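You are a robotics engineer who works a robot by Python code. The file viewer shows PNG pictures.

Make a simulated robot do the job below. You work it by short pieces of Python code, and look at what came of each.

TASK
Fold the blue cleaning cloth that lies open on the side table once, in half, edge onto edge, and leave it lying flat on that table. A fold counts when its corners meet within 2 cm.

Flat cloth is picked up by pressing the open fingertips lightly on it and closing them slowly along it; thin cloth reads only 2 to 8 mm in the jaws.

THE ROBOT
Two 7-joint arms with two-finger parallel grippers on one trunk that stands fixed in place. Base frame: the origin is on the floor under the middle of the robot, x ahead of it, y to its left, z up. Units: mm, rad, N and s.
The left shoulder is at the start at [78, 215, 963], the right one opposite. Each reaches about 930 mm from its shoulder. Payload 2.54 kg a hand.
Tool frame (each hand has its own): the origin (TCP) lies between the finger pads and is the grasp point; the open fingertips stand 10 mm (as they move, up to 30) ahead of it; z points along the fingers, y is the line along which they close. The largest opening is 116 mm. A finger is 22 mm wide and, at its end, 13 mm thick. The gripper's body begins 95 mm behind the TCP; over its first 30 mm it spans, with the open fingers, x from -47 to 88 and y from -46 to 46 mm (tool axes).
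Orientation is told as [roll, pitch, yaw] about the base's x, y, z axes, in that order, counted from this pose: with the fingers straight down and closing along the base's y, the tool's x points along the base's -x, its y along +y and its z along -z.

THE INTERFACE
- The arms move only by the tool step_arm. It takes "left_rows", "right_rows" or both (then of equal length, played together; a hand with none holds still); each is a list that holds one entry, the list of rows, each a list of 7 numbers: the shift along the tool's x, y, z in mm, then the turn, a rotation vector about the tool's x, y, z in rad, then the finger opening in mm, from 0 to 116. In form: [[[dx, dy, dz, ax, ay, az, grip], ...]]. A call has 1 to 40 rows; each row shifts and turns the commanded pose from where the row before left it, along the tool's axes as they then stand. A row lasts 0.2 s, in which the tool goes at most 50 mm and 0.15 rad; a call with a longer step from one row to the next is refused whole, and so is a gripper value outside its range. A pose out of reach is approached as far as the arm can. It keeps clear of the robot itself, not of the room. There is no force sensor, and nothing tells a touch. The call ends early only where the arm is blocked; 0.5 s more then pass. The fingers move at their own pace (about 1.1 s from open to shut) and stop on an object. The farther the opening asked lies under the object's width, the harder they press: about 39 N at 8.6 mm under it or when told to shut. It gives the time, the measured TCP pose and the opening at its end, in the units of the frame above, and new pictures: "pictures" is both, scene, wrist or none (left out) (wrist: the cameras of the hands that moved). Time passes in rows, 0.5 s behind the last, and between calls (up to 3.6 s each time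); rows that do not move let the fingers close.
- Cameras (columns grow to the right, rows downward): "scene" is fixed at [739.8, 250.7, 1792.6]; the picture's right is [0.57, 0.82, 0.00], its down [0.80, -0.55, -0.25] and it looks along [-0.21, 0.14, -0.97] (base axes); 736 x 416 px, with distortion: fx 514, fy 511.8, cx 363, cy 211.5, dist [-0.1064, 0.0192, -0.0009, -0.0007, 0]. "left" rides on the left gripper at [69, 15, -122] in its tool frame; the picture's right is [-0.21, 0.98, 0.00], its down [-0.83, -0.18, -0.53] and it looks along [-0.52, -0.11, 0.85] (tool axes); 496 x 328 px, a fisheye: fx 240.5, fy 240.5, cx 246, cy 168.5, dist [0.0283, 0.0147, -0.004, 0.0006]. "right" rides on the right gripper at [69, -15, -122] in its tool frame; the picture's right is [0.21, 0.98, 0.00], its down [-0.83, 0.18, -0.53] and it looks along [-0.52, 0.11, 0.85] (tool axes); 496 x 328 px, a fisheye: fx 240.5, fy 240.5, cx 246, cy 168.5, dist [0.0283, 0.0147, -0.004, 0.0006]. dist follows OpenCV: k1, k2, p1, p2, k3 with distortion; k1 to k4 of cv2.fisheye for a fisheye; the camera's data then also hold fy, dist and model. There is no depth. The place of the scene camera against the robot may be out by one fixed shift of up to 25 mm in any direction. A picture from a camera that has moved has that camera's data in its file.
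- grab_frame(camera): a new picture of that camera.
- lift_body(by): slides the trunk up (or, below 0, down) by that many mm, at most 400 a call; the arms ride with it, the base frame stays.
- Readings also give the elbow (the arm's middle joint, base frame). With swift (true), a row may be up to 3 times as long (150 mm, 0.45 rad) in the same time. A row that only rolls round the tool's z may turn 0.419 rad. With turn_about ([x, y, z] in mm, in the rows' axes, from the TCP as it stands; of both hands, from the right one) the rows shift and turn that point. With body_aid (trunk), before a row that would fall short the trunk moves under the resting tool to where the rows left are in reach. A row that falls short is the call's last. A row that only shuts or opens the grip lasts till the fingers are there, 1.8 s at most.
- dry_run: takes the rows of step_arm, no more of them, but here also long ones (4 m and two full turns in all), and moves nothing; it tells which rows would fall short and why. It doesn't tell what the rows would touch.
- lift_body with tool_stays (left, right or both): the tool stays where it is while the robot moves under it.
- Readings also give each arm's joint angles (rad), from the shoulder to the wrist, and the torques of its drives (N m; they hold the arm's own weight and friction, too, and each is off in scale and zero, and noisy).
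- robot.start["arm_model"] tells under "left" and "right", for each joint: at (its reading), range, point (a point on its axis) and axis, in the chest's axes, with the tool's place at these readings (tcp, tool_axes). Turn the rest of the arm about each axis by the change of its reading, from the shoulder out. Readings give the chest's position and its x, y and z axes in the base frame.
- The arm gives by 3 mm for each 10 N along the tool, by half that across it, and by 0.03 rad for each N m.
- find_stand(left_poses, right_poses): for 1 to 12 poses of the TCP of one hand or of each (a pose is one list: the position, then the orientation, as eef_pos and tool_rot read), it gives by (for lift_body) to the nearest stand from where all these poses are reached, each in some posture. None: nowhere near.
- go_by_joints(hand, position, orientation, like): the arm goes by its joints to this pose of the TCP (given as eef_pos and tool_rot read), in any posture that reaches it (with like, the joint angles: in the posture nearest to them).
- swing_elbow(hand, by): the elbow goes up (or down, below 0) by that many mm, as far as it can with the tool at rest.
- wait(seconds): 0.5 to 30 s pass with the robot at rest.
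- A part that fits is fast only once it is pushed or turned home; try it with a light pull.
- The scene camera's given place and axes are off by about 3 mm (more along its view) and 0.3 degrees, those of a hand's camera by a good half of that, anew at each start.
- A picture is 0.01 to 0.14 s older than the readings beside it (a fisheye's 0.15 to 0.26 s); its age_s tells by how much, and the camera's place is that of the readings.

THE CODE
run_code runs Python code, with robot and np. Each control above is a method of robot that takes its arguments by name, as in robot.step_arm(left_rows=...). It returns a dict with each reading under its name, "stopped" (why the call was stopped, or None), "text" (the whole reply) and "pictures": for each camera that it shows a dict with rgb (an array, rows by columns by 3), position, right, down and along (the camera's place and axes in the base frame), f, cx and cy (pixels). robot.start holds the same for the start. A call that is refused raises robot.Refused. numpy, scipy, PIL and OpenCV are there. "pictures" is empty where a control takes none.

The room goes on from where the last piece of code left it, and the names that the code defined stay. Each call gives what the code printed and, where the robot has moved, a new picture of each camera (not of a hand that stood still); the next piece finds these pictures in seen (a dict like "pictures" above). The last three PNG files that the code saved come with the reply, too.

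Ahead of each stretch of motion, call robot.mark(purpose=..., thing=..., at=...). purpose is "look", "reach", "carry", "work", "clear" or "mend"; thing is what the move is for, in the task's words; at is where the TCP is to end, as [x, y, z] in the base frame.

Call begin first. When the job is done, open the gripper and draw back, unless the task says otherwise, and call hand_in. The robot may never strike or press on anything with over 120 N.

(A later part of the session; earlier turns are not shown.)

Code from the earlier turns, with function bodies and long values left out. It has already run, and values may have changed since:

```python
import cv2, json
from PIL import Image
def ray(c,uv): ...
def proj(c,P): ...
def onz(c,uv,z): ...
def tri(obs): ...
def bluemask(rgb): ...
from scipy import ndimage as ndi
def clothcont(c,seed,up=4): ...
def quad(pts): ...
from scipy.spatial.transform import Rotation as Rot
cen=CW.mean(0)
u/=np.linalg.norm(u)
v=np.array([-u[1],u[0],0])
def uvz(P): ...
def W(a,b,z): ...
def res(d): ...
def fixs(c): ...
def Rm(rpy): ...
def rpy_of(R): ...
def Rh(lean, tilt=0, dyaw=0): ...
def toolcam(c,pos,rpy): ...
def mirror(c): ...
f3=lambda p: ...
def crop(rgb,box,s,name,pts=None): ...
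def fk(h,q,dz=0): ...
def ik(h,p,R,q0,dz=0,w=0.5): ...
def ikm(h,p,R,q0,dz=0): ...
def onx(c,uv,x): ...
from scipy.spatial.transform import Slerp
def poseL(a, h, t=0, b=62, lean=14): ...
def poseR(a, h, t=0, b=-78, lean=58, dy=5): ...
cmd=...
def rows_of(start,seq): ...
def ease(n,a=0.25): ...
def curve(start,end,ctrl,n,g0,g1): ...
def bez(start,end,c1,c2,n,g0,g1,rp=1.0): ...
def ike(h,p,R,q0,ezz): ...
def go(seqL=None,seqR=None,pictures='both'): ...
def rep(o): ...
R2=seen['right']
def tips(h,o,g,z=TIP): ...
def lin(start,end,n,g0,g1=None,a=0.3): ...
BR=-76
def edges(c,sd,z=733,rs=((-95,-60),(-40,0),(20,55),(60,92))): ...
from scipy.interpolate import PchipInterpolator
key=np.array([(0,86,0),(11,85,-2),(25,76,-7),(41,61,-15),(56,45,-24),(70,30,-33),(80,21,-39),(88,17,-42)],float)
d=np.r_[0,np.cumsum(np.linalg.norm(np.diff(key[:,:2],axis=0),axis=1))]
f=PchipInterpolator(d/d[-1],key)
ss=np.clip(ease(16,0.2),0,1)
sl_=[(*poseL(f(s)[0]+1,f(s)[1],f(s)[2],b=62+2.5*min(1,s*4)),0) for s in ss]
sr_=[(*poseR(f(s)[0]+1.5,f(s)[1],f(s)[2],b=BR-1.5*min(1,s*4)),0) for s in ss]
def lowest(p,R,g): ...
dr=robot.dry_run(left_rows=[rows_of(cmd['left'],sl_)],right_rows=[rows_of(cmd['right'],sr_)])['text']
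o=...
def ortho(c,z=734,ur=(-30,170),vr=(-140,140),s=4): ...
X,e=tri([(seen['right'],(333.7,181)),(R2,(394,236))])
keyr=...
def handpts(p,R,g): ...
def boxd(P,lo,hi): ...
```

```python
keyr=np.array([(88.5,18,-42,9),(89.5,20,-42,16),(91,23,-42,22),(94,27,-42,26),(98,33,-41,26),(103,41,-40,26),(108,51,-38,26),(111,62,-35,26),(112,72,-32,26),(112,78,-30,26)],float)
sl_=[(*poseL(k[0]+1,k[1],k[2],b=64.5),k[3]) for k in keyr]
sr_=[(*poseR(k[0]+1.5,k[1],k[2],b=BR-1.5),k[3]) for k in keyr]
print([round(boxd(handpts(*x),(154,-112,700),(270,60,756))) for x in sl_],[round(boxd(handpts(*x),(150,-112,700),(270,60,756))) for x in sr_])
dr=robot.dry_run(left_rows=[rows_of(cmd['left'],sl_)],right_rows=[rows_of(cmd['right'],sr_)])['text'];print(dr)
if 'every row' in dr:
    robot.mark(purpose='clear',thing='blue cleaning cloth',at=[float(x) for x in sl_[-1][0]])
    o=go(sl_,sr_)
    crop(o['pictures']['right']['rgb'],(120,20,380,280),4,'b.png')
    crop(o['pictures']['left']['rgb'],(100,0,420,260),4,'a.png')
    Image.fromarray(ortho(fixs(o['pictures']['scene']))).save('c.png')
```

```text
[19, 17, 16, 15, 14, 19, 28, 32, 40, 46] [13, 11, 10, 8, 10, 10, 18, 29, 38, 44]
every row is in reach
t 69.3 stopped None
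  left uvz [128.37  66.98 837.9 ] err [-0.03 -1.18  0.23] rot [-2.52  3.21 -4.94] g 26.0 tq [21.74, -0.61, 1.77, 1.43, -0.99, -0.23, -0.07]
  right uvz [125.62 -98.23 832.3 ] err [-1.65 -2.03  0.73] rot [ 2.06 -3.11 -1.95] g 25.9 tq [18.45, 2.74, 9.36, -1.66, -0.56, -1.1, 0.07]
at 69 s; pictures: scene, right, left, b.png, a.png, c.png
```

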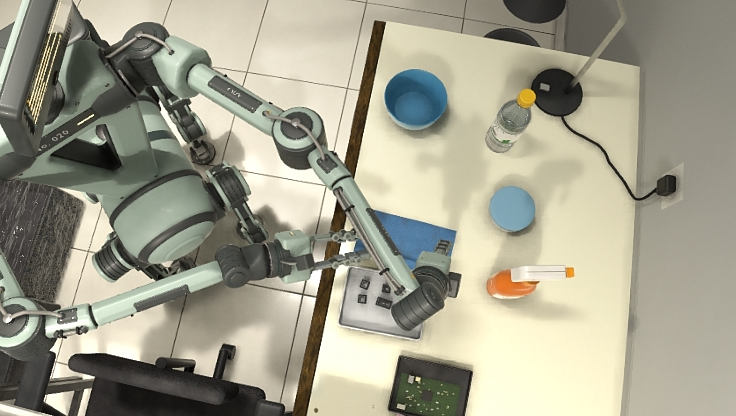

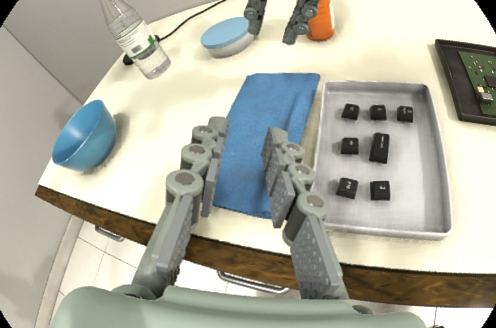

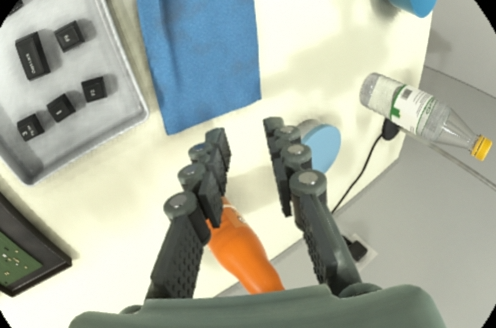

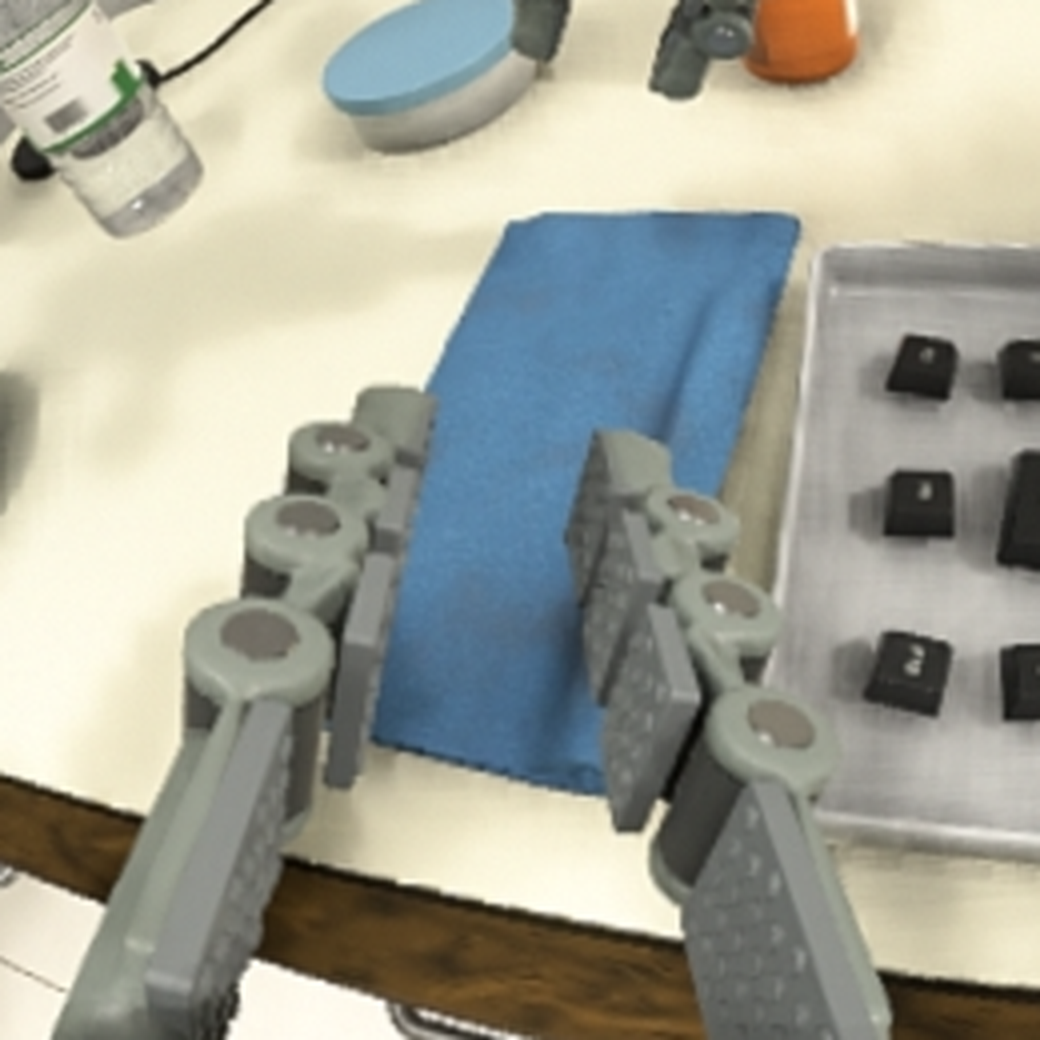

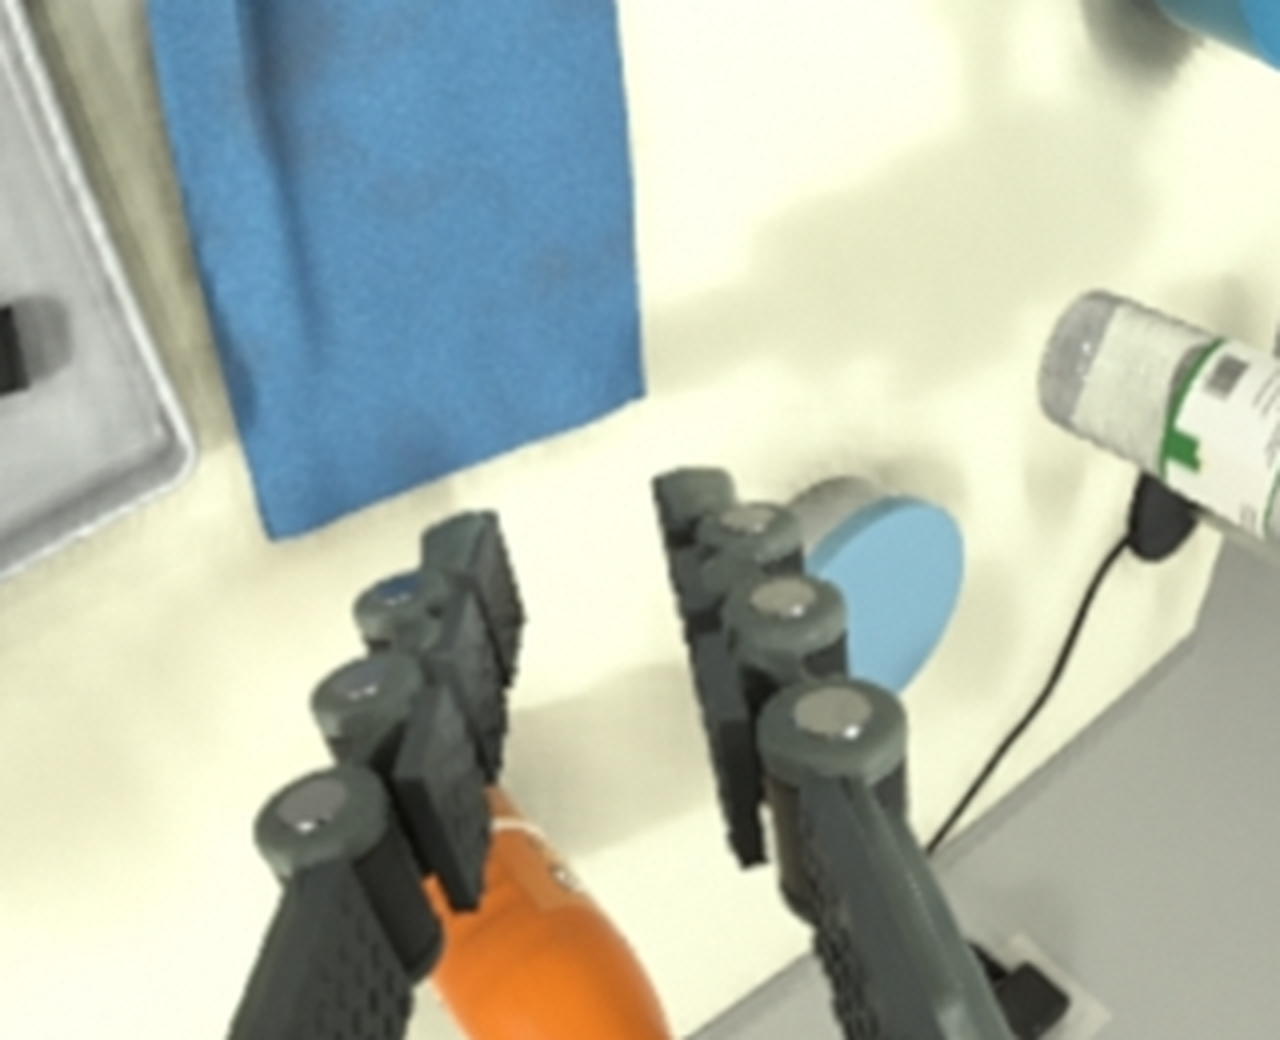

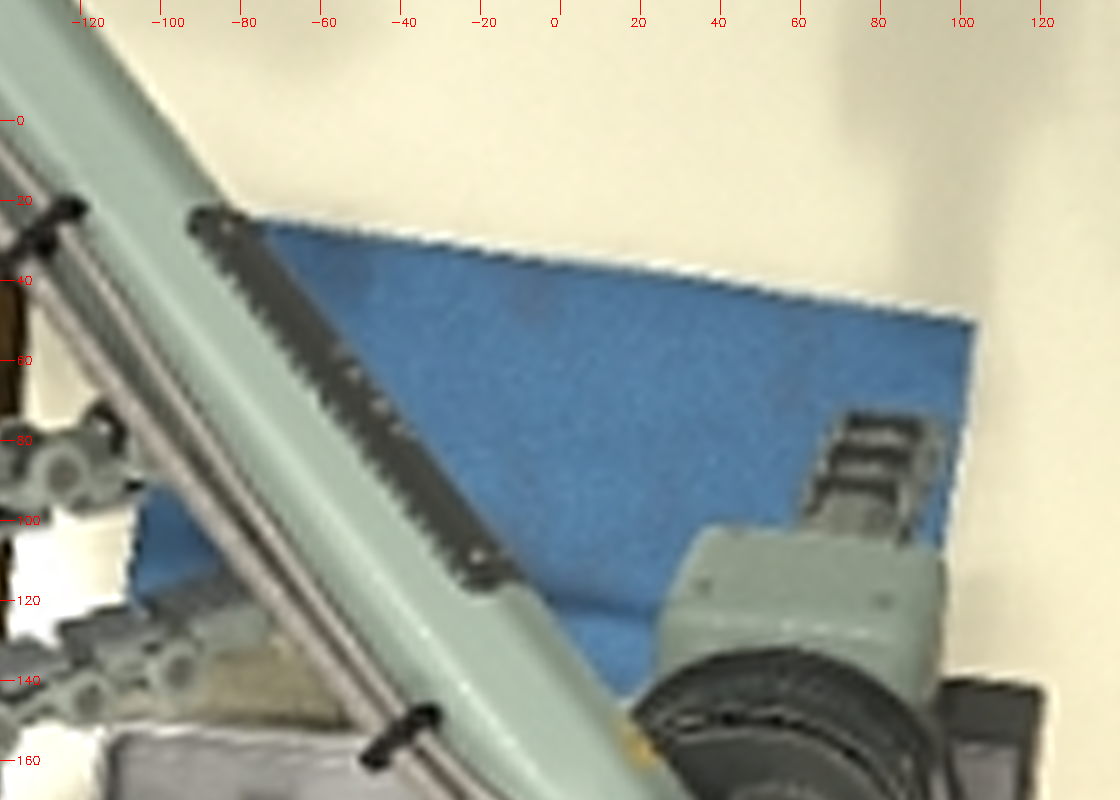

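```python
L5=seen['left'];R5=seen['right'];S5=fixs(seen['scene'])
Image.fromarray(ortho(L5,735,(0,190))).save('a.png');Image.fromarray(ortho(R5,735,(0,190))).save('b.png')
a=np.array(Image.fromarray(R5['rgb']).crop((205,185,285,230)).resize((1120,630),Image.BICUBIC))
b=np.array(Image.fromarray(R5['rgb']).crop((243,62,323,100)).resize((1120,532),Image.BICUBIC))
Image.fromarray(np.vstack([a,b])).save('c.png')
for n,a,b in (('far free',(261.2,99),(247,75.3)),('far fold',(167.5,134.5),(319.7,73.5))):
    X,e=tri([(L5,a),(R5,b)]);print(n,uvz(X),e)
```

```text
far free [ 53.51 101.64 740.85] [0.6872446073759805, 0.6872446073759045]
far fold [157.5   81.27 747.72] [0.03980206828271693, 0.039802068282447804]
at 69 s; pictures: a.png, b.png, c.png
```

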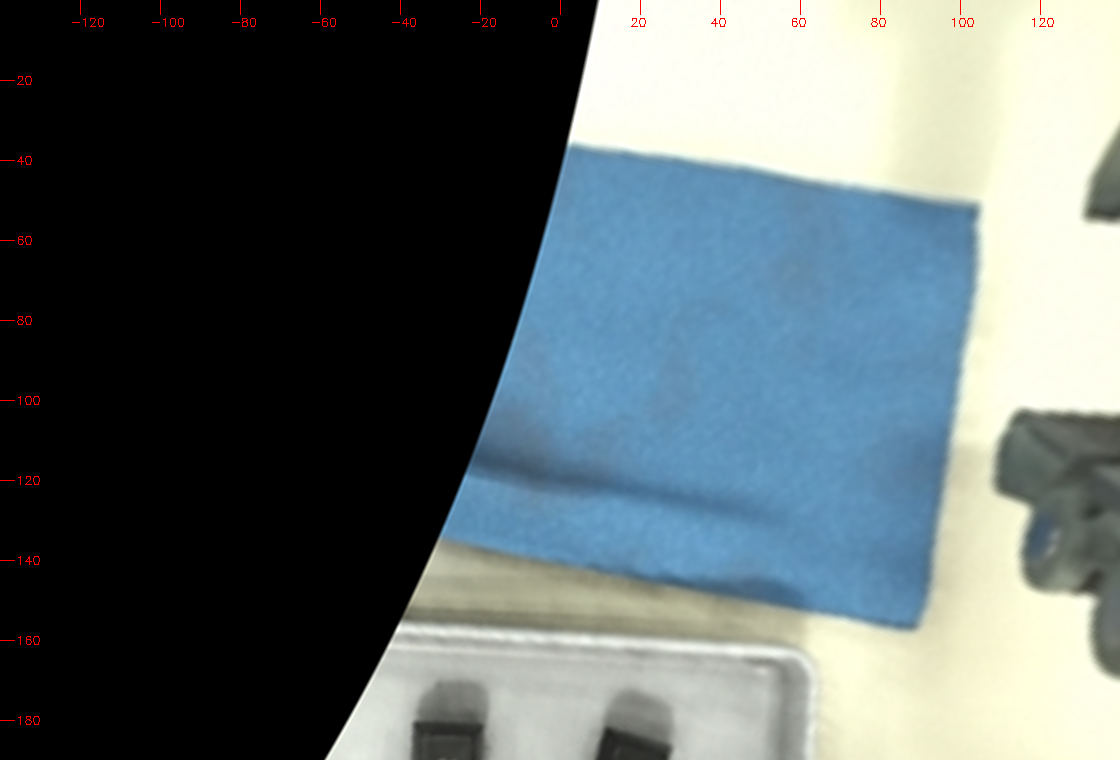

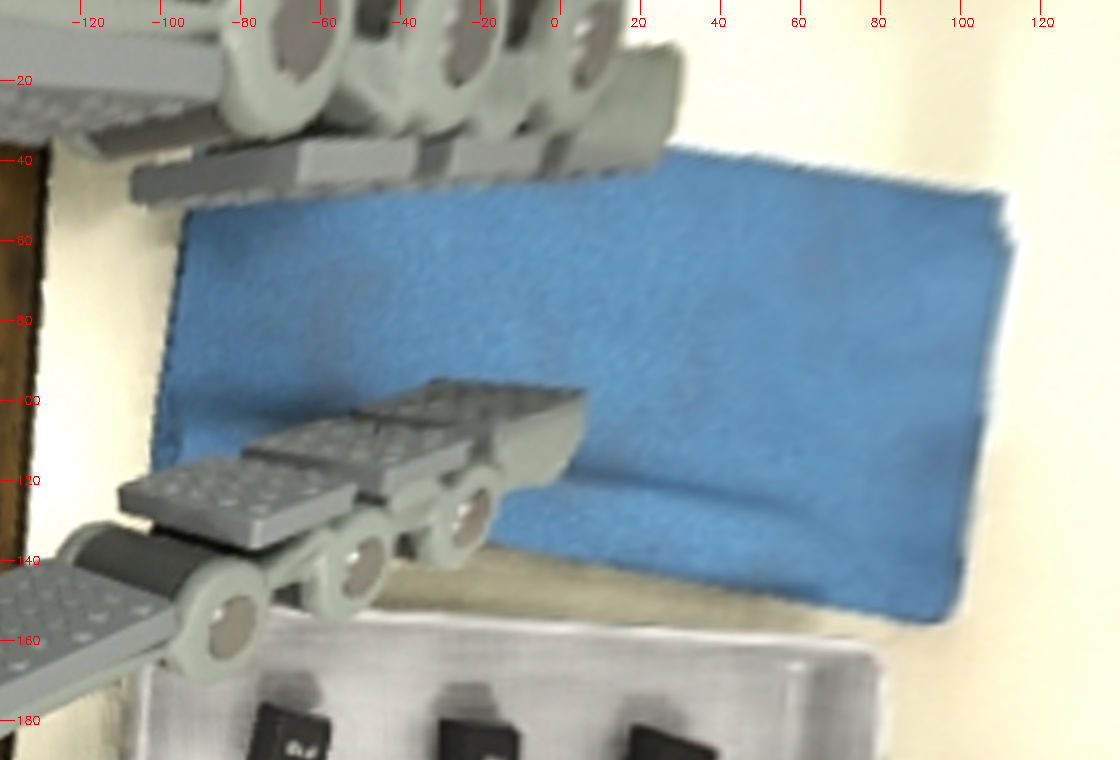

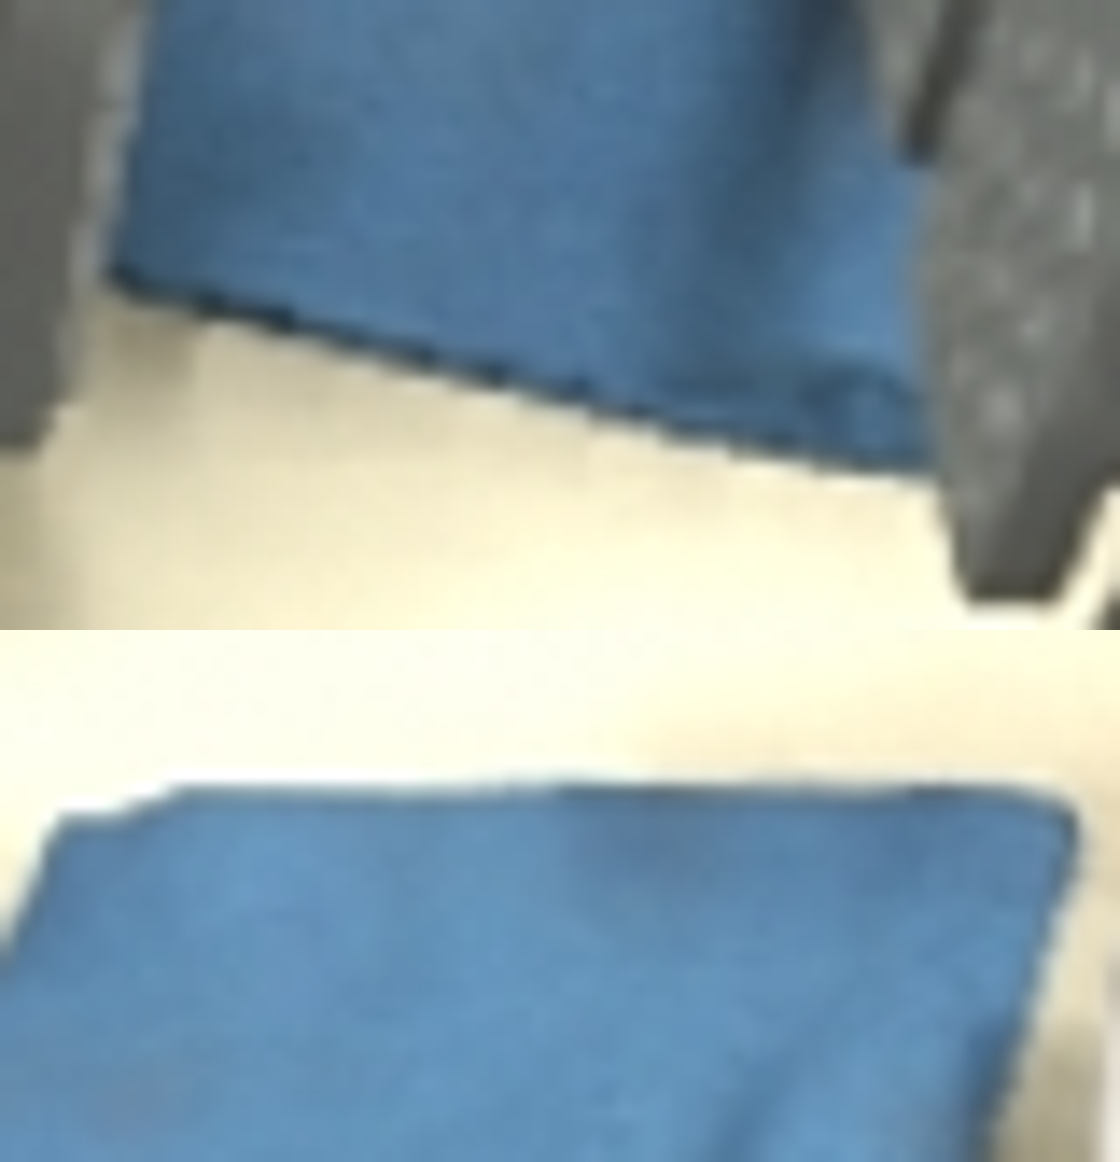

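```python
def avg(cam,n=8):
    fr=[robot.grab_frame(camera=cam)['pictures'][cam] for _ in range(n)]
    c=dict(fr[-1]);A=np.array([f['rgb'].astype(np.float32) for f in fr]);print(cam,'noise',A.std(0).mean());c['rgb']=A.mean(0);return c
La=avg('left');Ra=avg('right')
def enh(c,box,s,lo=None,hi=None):
    a=c['rgb'][box[1]:box[3],box[0]:box[2]].astype(np.float32);g=a.mean(2);m=ndi.binary_erosion((a[...,2]-a[...,0])>40,iterations=1)
    lo,hi=np.percentile(g[m],[1,99.5]);G=cv2.resize(g,None,fx=s,fy=s,interpolation=cv2.INTER_CUBIC)
    return (np.clip((G-lo+6)/(hi-lo+12),0,1)*255).astype(np.uint8)
Image.fromarray(enh(La,(130,0,275,145),8)).save('a.png')
Image.fromarray(enh(Ra,(205,60,330,225),7)).save('b.png')
Image.fromarray(np.clip(cv2.resize(La['rgb'][60:145,150:275],None,fx=10,fy=10,interpolation=cv2.INTER_CUBIC),0,255).astype(np.uint8)).save('c.png')
print(uvz(La['position']),uvz(Ra['position']))
```

```text
left noise 6.415785
right noise 8.201618
[166.35 -28.23 934.7 ] [ 178.99 -165.81  943.4 ]
at 69 s; pictures: a.png, b.png, c.png
```

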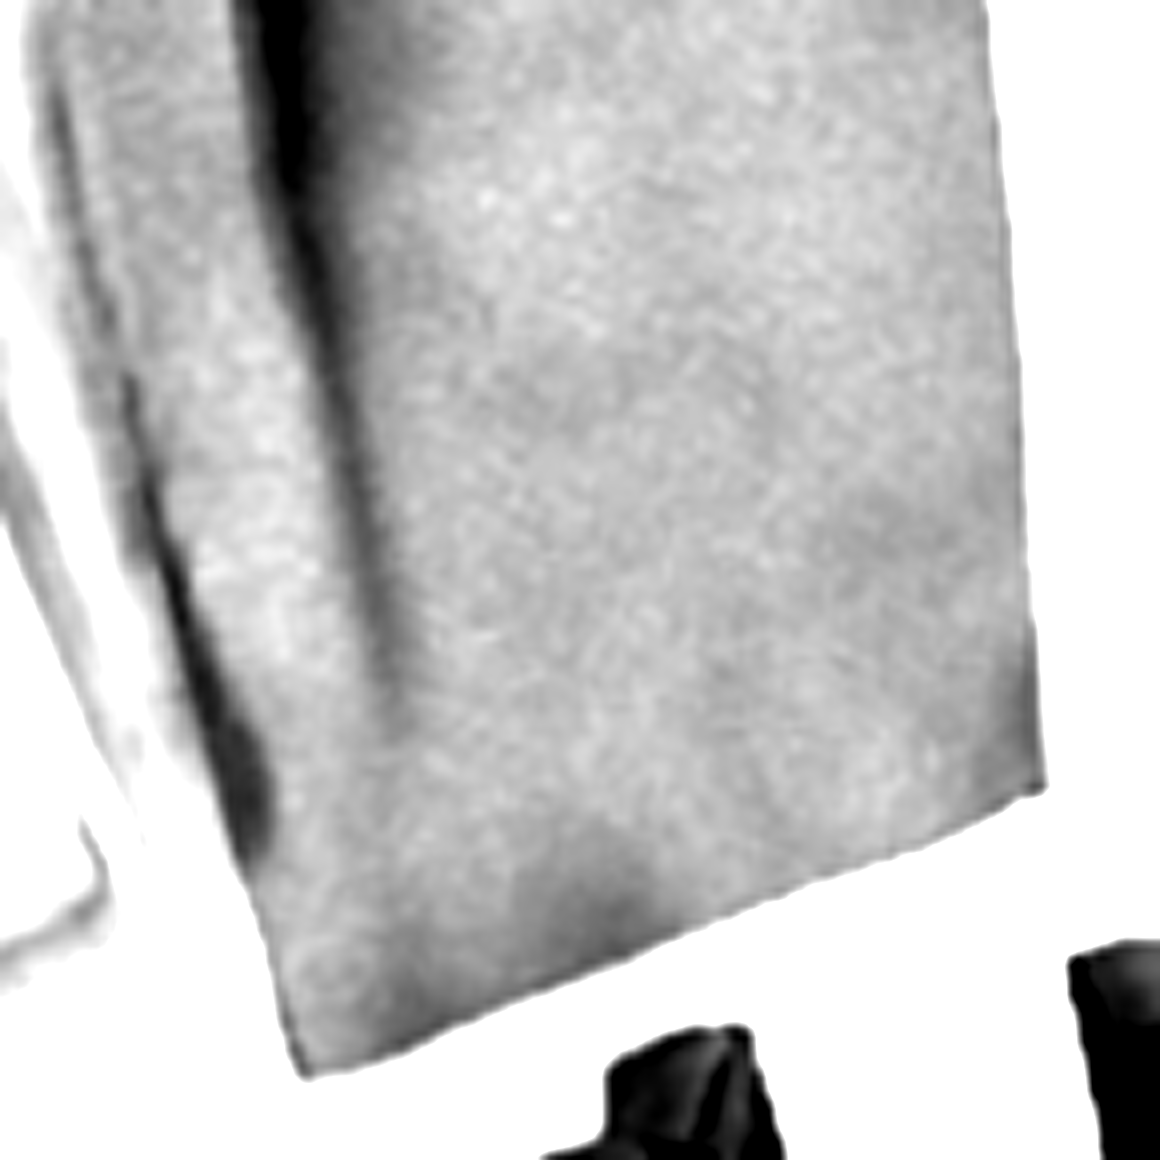

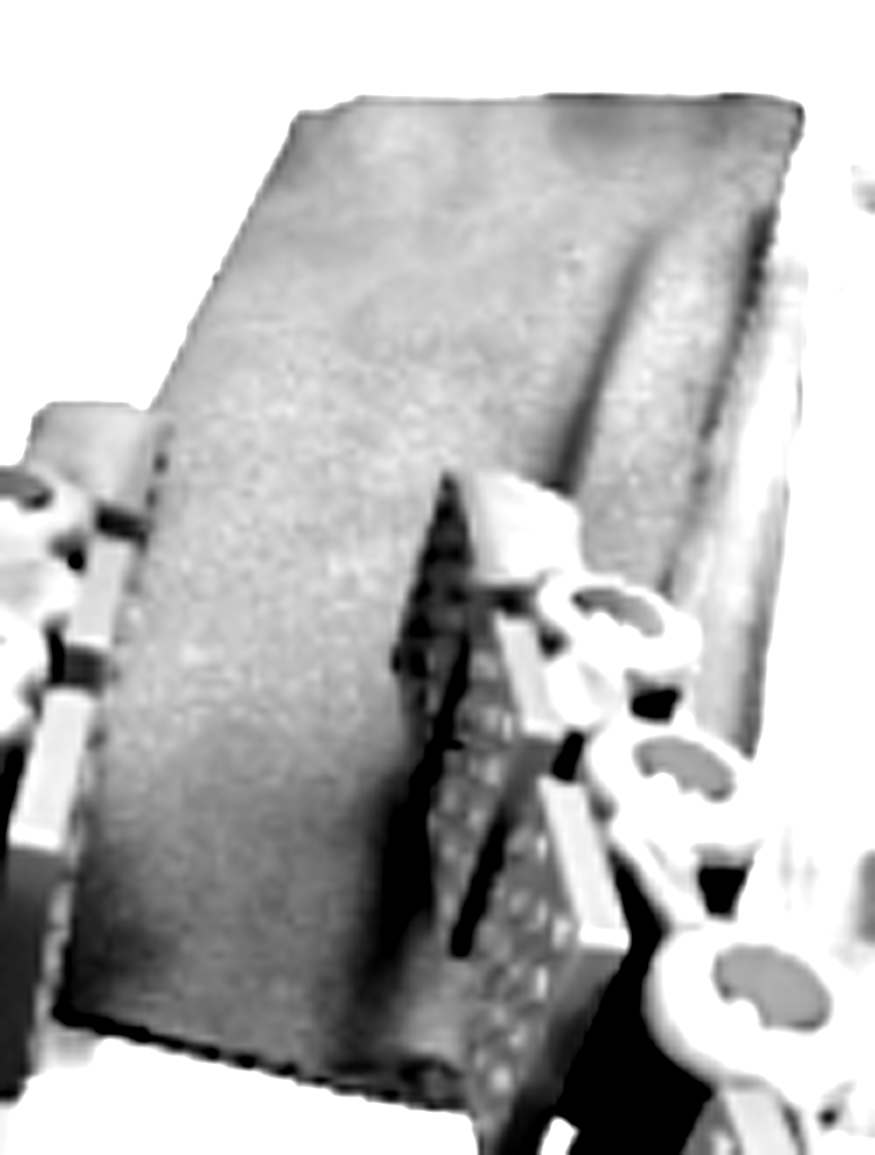

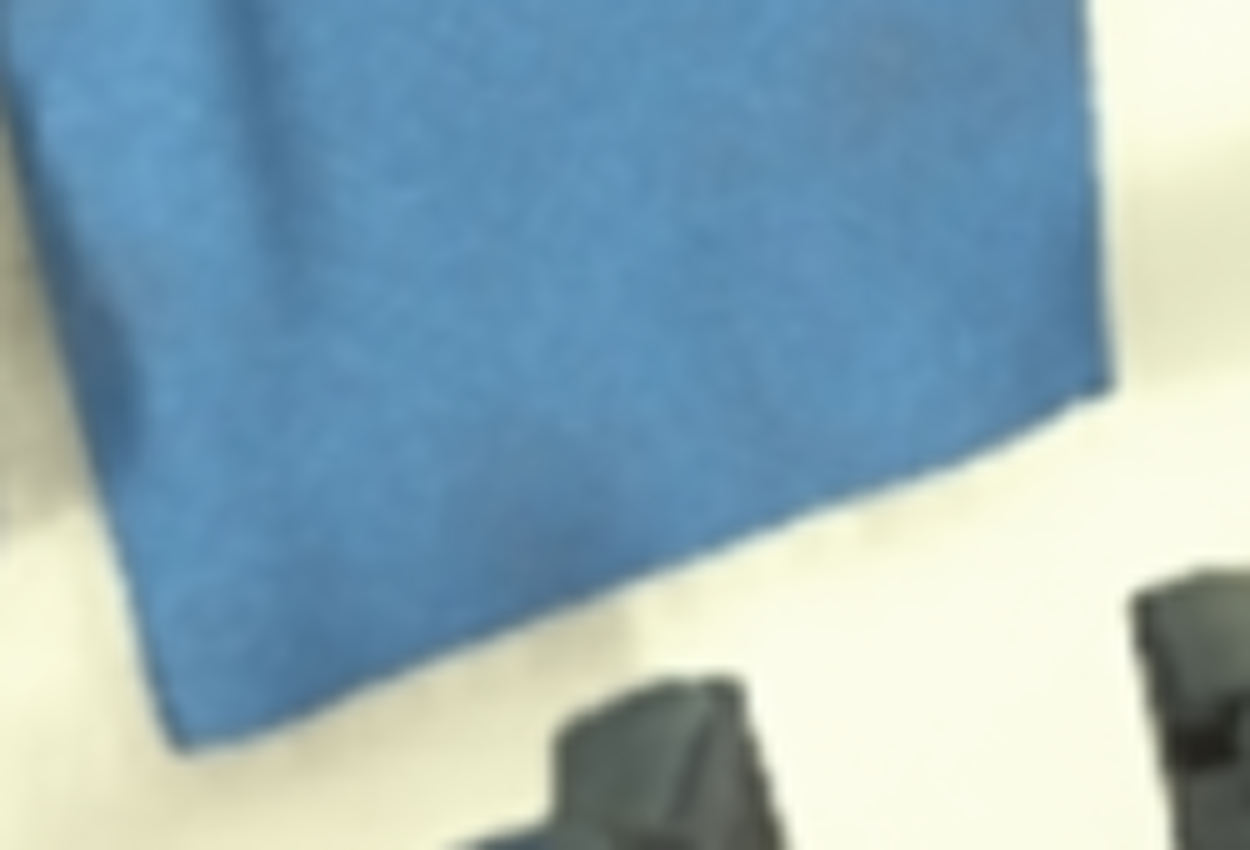

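```python
tgt=poseL(110,3.0,0,b=76)
sl=Slerp([0,1],Rot.from_matrix([cmd['left'][1],tgt[1]]));seq=[]
for s in np.clip(ease(9,0.3),0,1):
    k=min(1,s/0.85)
    p,R=poseL(113-3*k,78+(3.0-78)*s,-30*(1-k),b=64.5+11.5*k);seq.append((p,R,26))
print([round(boxd(handpts(*x),(156,-112,700),(270,58,756))) for x in seq])
dr=robot.dry_run(left_rows=[rows_of(cmd['left'],seq)])['text'];print(dr)
if 'every row' in dr:
    robot.mark(purpose='mend',thing='blue cleaning cloth',at=[float(x) for x in tgt[0]])
    o=go(seq,None)
    L6=o['pictures']['left'];R6=robot.grab_frame(camera='right')['pictures']['right']
    crop(R6['rgb'],(220,20,350,130),9,'b.png');crop(L6['rgb'],(120,40,380,220),5,'a.png')
```

```text
[45, 41, 34, 28, 25, 25, 23, 19, 18]
every row is in reach
t 71.4 stopped None
  left uvz [110.14  78.79 766.  ] err [ 0.14 -0.87 -0.8 ] rot [ 0.91  3.08 -0.29] g 26.0 tq [18.43, 2.25, 5.75, 2.97, -0.46, 0.18, -0.03]
  right uvz [125.99 -97.9  832.3 ] err [-1.27 -1.7   0.73] rot [ 4.39 -1.57  0.08] g 25.9 tq [17.77, 1.89, 9.03, -1.48, -0.6, -1.15, 0.07]
at 71 s; pictures: scene, left, b.png, a.png
```

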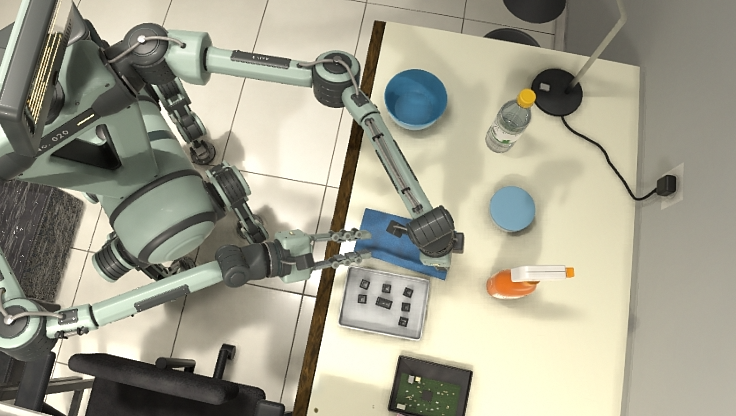

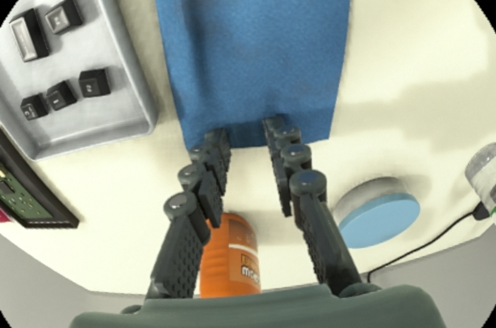

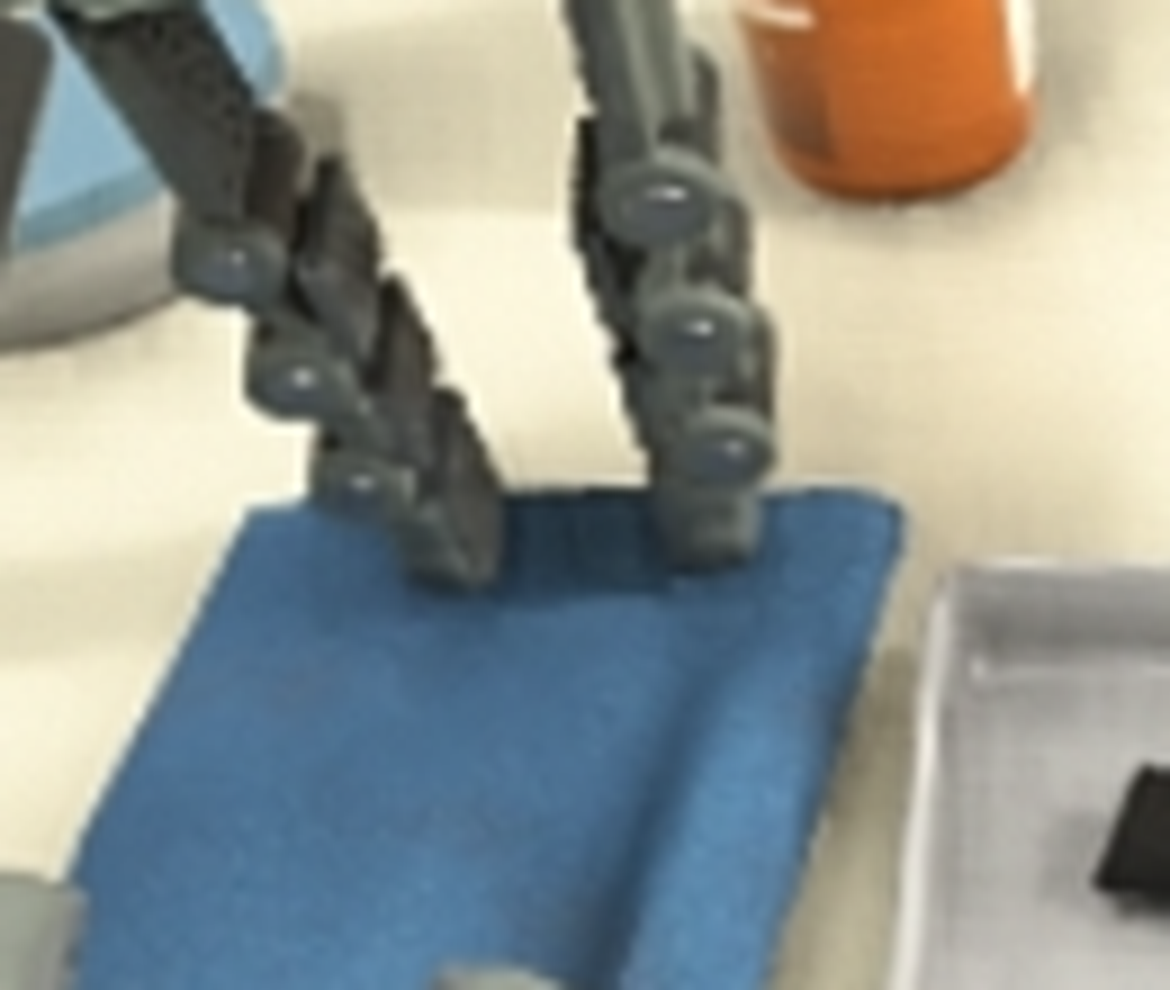

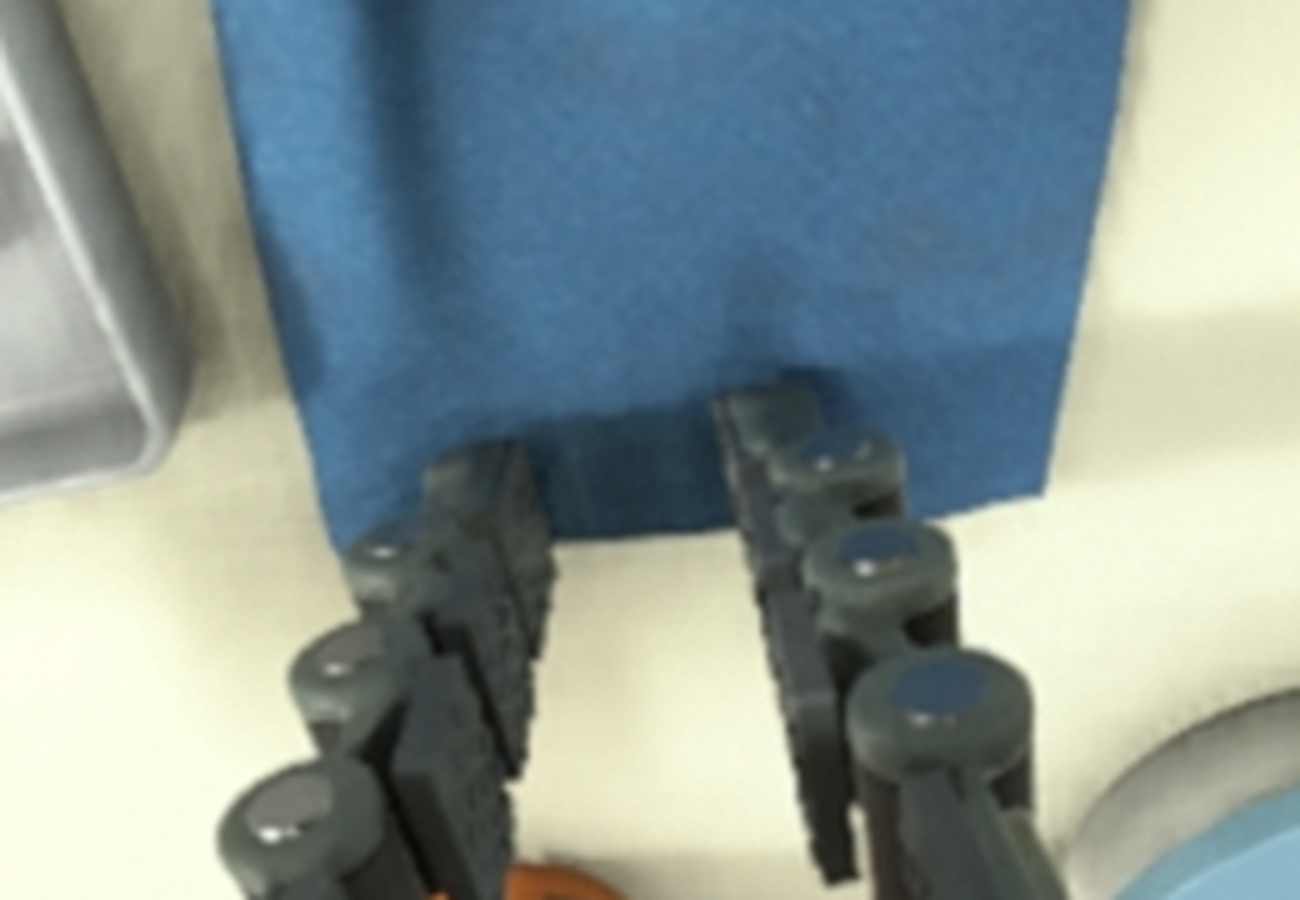

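```python
def widths(c,sd,z=735,vs=(-60,-30,0,30,60,80)):
    ct=clothcont(c,sd);Wp=uvz(onz(c,ct,z));out=[]
    for b in vs:
        ok=(abs(Wp[:,1]-b)<3)&(ct[:,1]>3);a=Wp[ok,0]
        lo=a[a<85];hi=a[a>105]
        out.append((np.median(lo) if len(lo) else np.nan,np.median(hi) if len(hi) else np.nan))
    out=np.array(out).T;print(' free',out[0],'fold',out[1],'w',out[1]-out[0]);return out
widths(R6,(270,130),vs=(30,50,70,85));widths(L6,(250,60),vs=(10,30,50,70,80))
robot.mark(purpose='mend',thing='blue cleaning cloth',at=[float(x) for x in poseL(117,2.6,0,b=75)[0]])
o=go(lin(cmd['left'],poseL(117,2.6,0,b=75),3,26),None)
L7=o['pictures']['left'];R7=robot.grab_frame(camera='right')['pictures']['right']
widths(R7,(270,130),vs=(30,50,70,85));widths(L7,(250,60),vs=(10,30,50,70,80))
crop(R7['rgb'],(220,20,350,130),9,'b.png');crop(L7['rgb'],(120,40,380,220),5,'a.png')
```

```text
free [-1232.66 -1287.54 -1339.74 -1382.45] fold [377.01 386.39 396.04 403.48] w [1609.67 1673.93 1735.77 1785.93]
 free [37.01 39.7  42.92 46.22 48.58] fold [141.97 146.   149.62 152.93 139.37] w [104.96 106.3  106.7  106.71  90.79]
t 72.4 stopped None
  left uvz [116.22  78.54 766.2 ] err [-0.78 -0.12 -0.2 ] rot [-0.59  4.4  -0.29] g 26.0 tq [19.07, 1.33, 5.81, 2.61, -0.53, 0.26, -0.01]
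  right uvz [125.6  -97.44 832.6 ] err [-1.67 -1.25  1.03] rot [ 4.39 -1.57  0.08] g 25.9 tq [18.13, 1.89, 9.02, -1.53, -0.61, -1.13, 0.08]
 free [-1232.77 -1287.68 -1339.9  -1382.63] fold [377.05 386.25 396.01 403.45] w [1609.82 1673.92 1735.9  1786.08]
 free [36.84 39.33 42.32 45.75 47.55] fold [142.09 146.13 149.63 153.03 145.5 ] w [105.26 106.8  107.31 107.28  97.95]
at 72 s; pictures: scene, left, b.png, a.png
```

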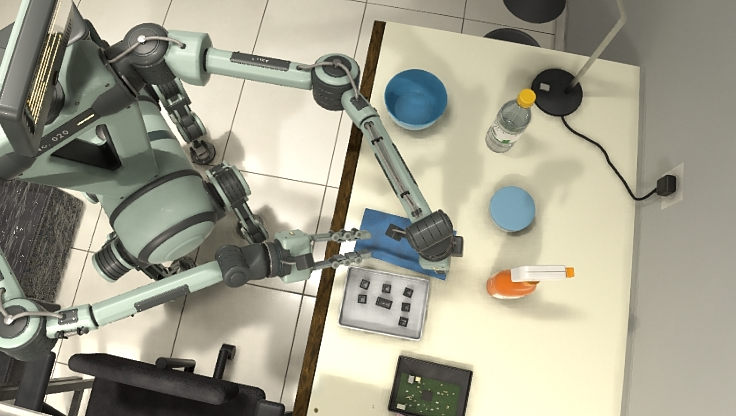

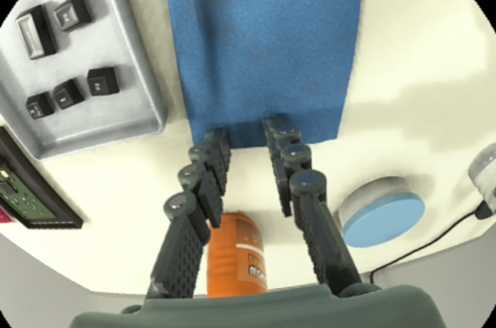

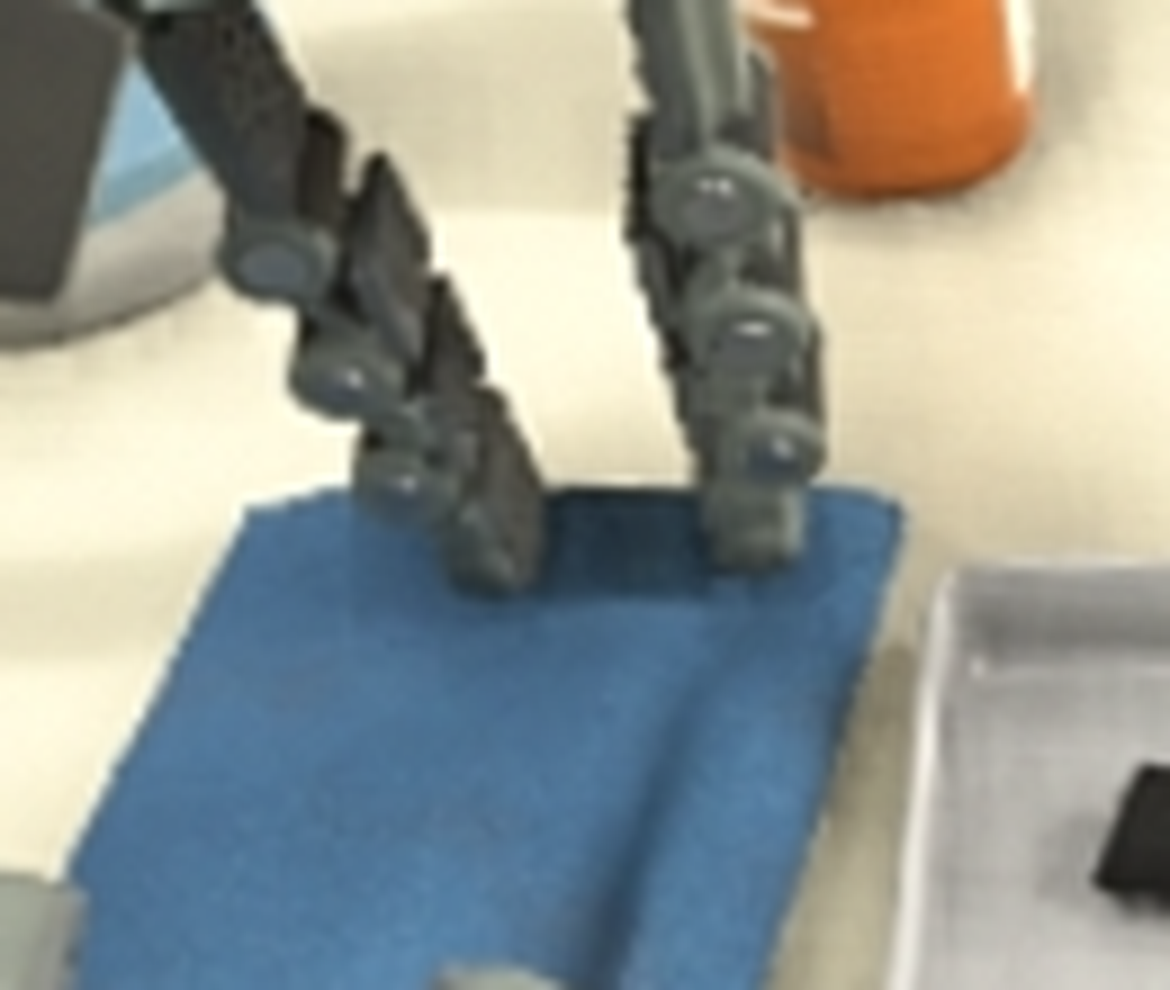

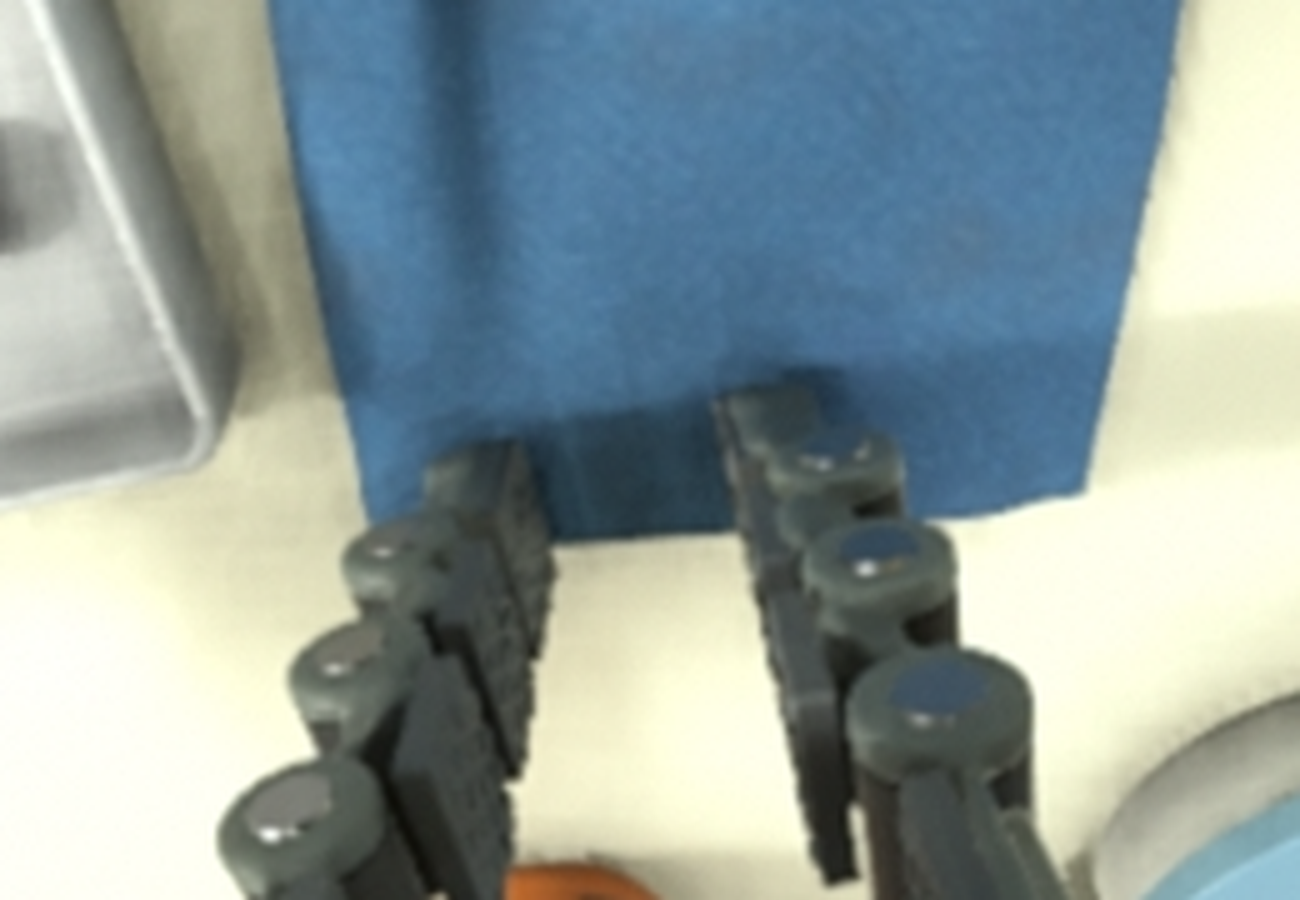

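```python
robot.mark(purpose='mend',thing='blue cleaning cloth',at=[float(x) for x in poseL(110,0.4,0,b=76)[0]])
seq=[(*poseL(a,h,0,b=b),26) for a,h,b in ((111,3.2,76),(105,3,77),(104,0.4,77),(104.2,0.4,77),(107,0.4,76.5),(110,0.4,76))]
o=go(seq,None)
L8=o['pictures']['left'];R8=robot.grab_frame(camera='right')['pictures']['right']
widths(L8,(250,60),vs=(10,30,50,70,80))
crop(R8['rgb'],(220,20,350,130),9,'b.png');crop(L8['rgb'],(120,40,380,220),5,'a.png')
```

```text
t 73.9 stopped None
  left uvz [109.41  79.47 764.8 ] err [-0.59 -0.18  0.6 ] rot [ 0.91  3.08 -0.29] g 26.0 tq [18.6, 1.24, 5.77, 2.04, -0.57, 0.15, 0.01]
  right uvz [125.75 -97.31 832.5 ] err [-1.52 -1.12  0.93] rot [ 4.39 -1.57  0.08] g 25.9 tq [17.98, 2.32, 9.1, -1.59, -0.58, -1.18, 0.05]
 free [39.59 42.15 45.35 48.8  50.82] fold [143.9  147.91 151.57 154.53 139.26] w [104.31 105.76 106.22 105.72  88.45]
at 74 s; pictures: scene, left, b.png, a.png
```

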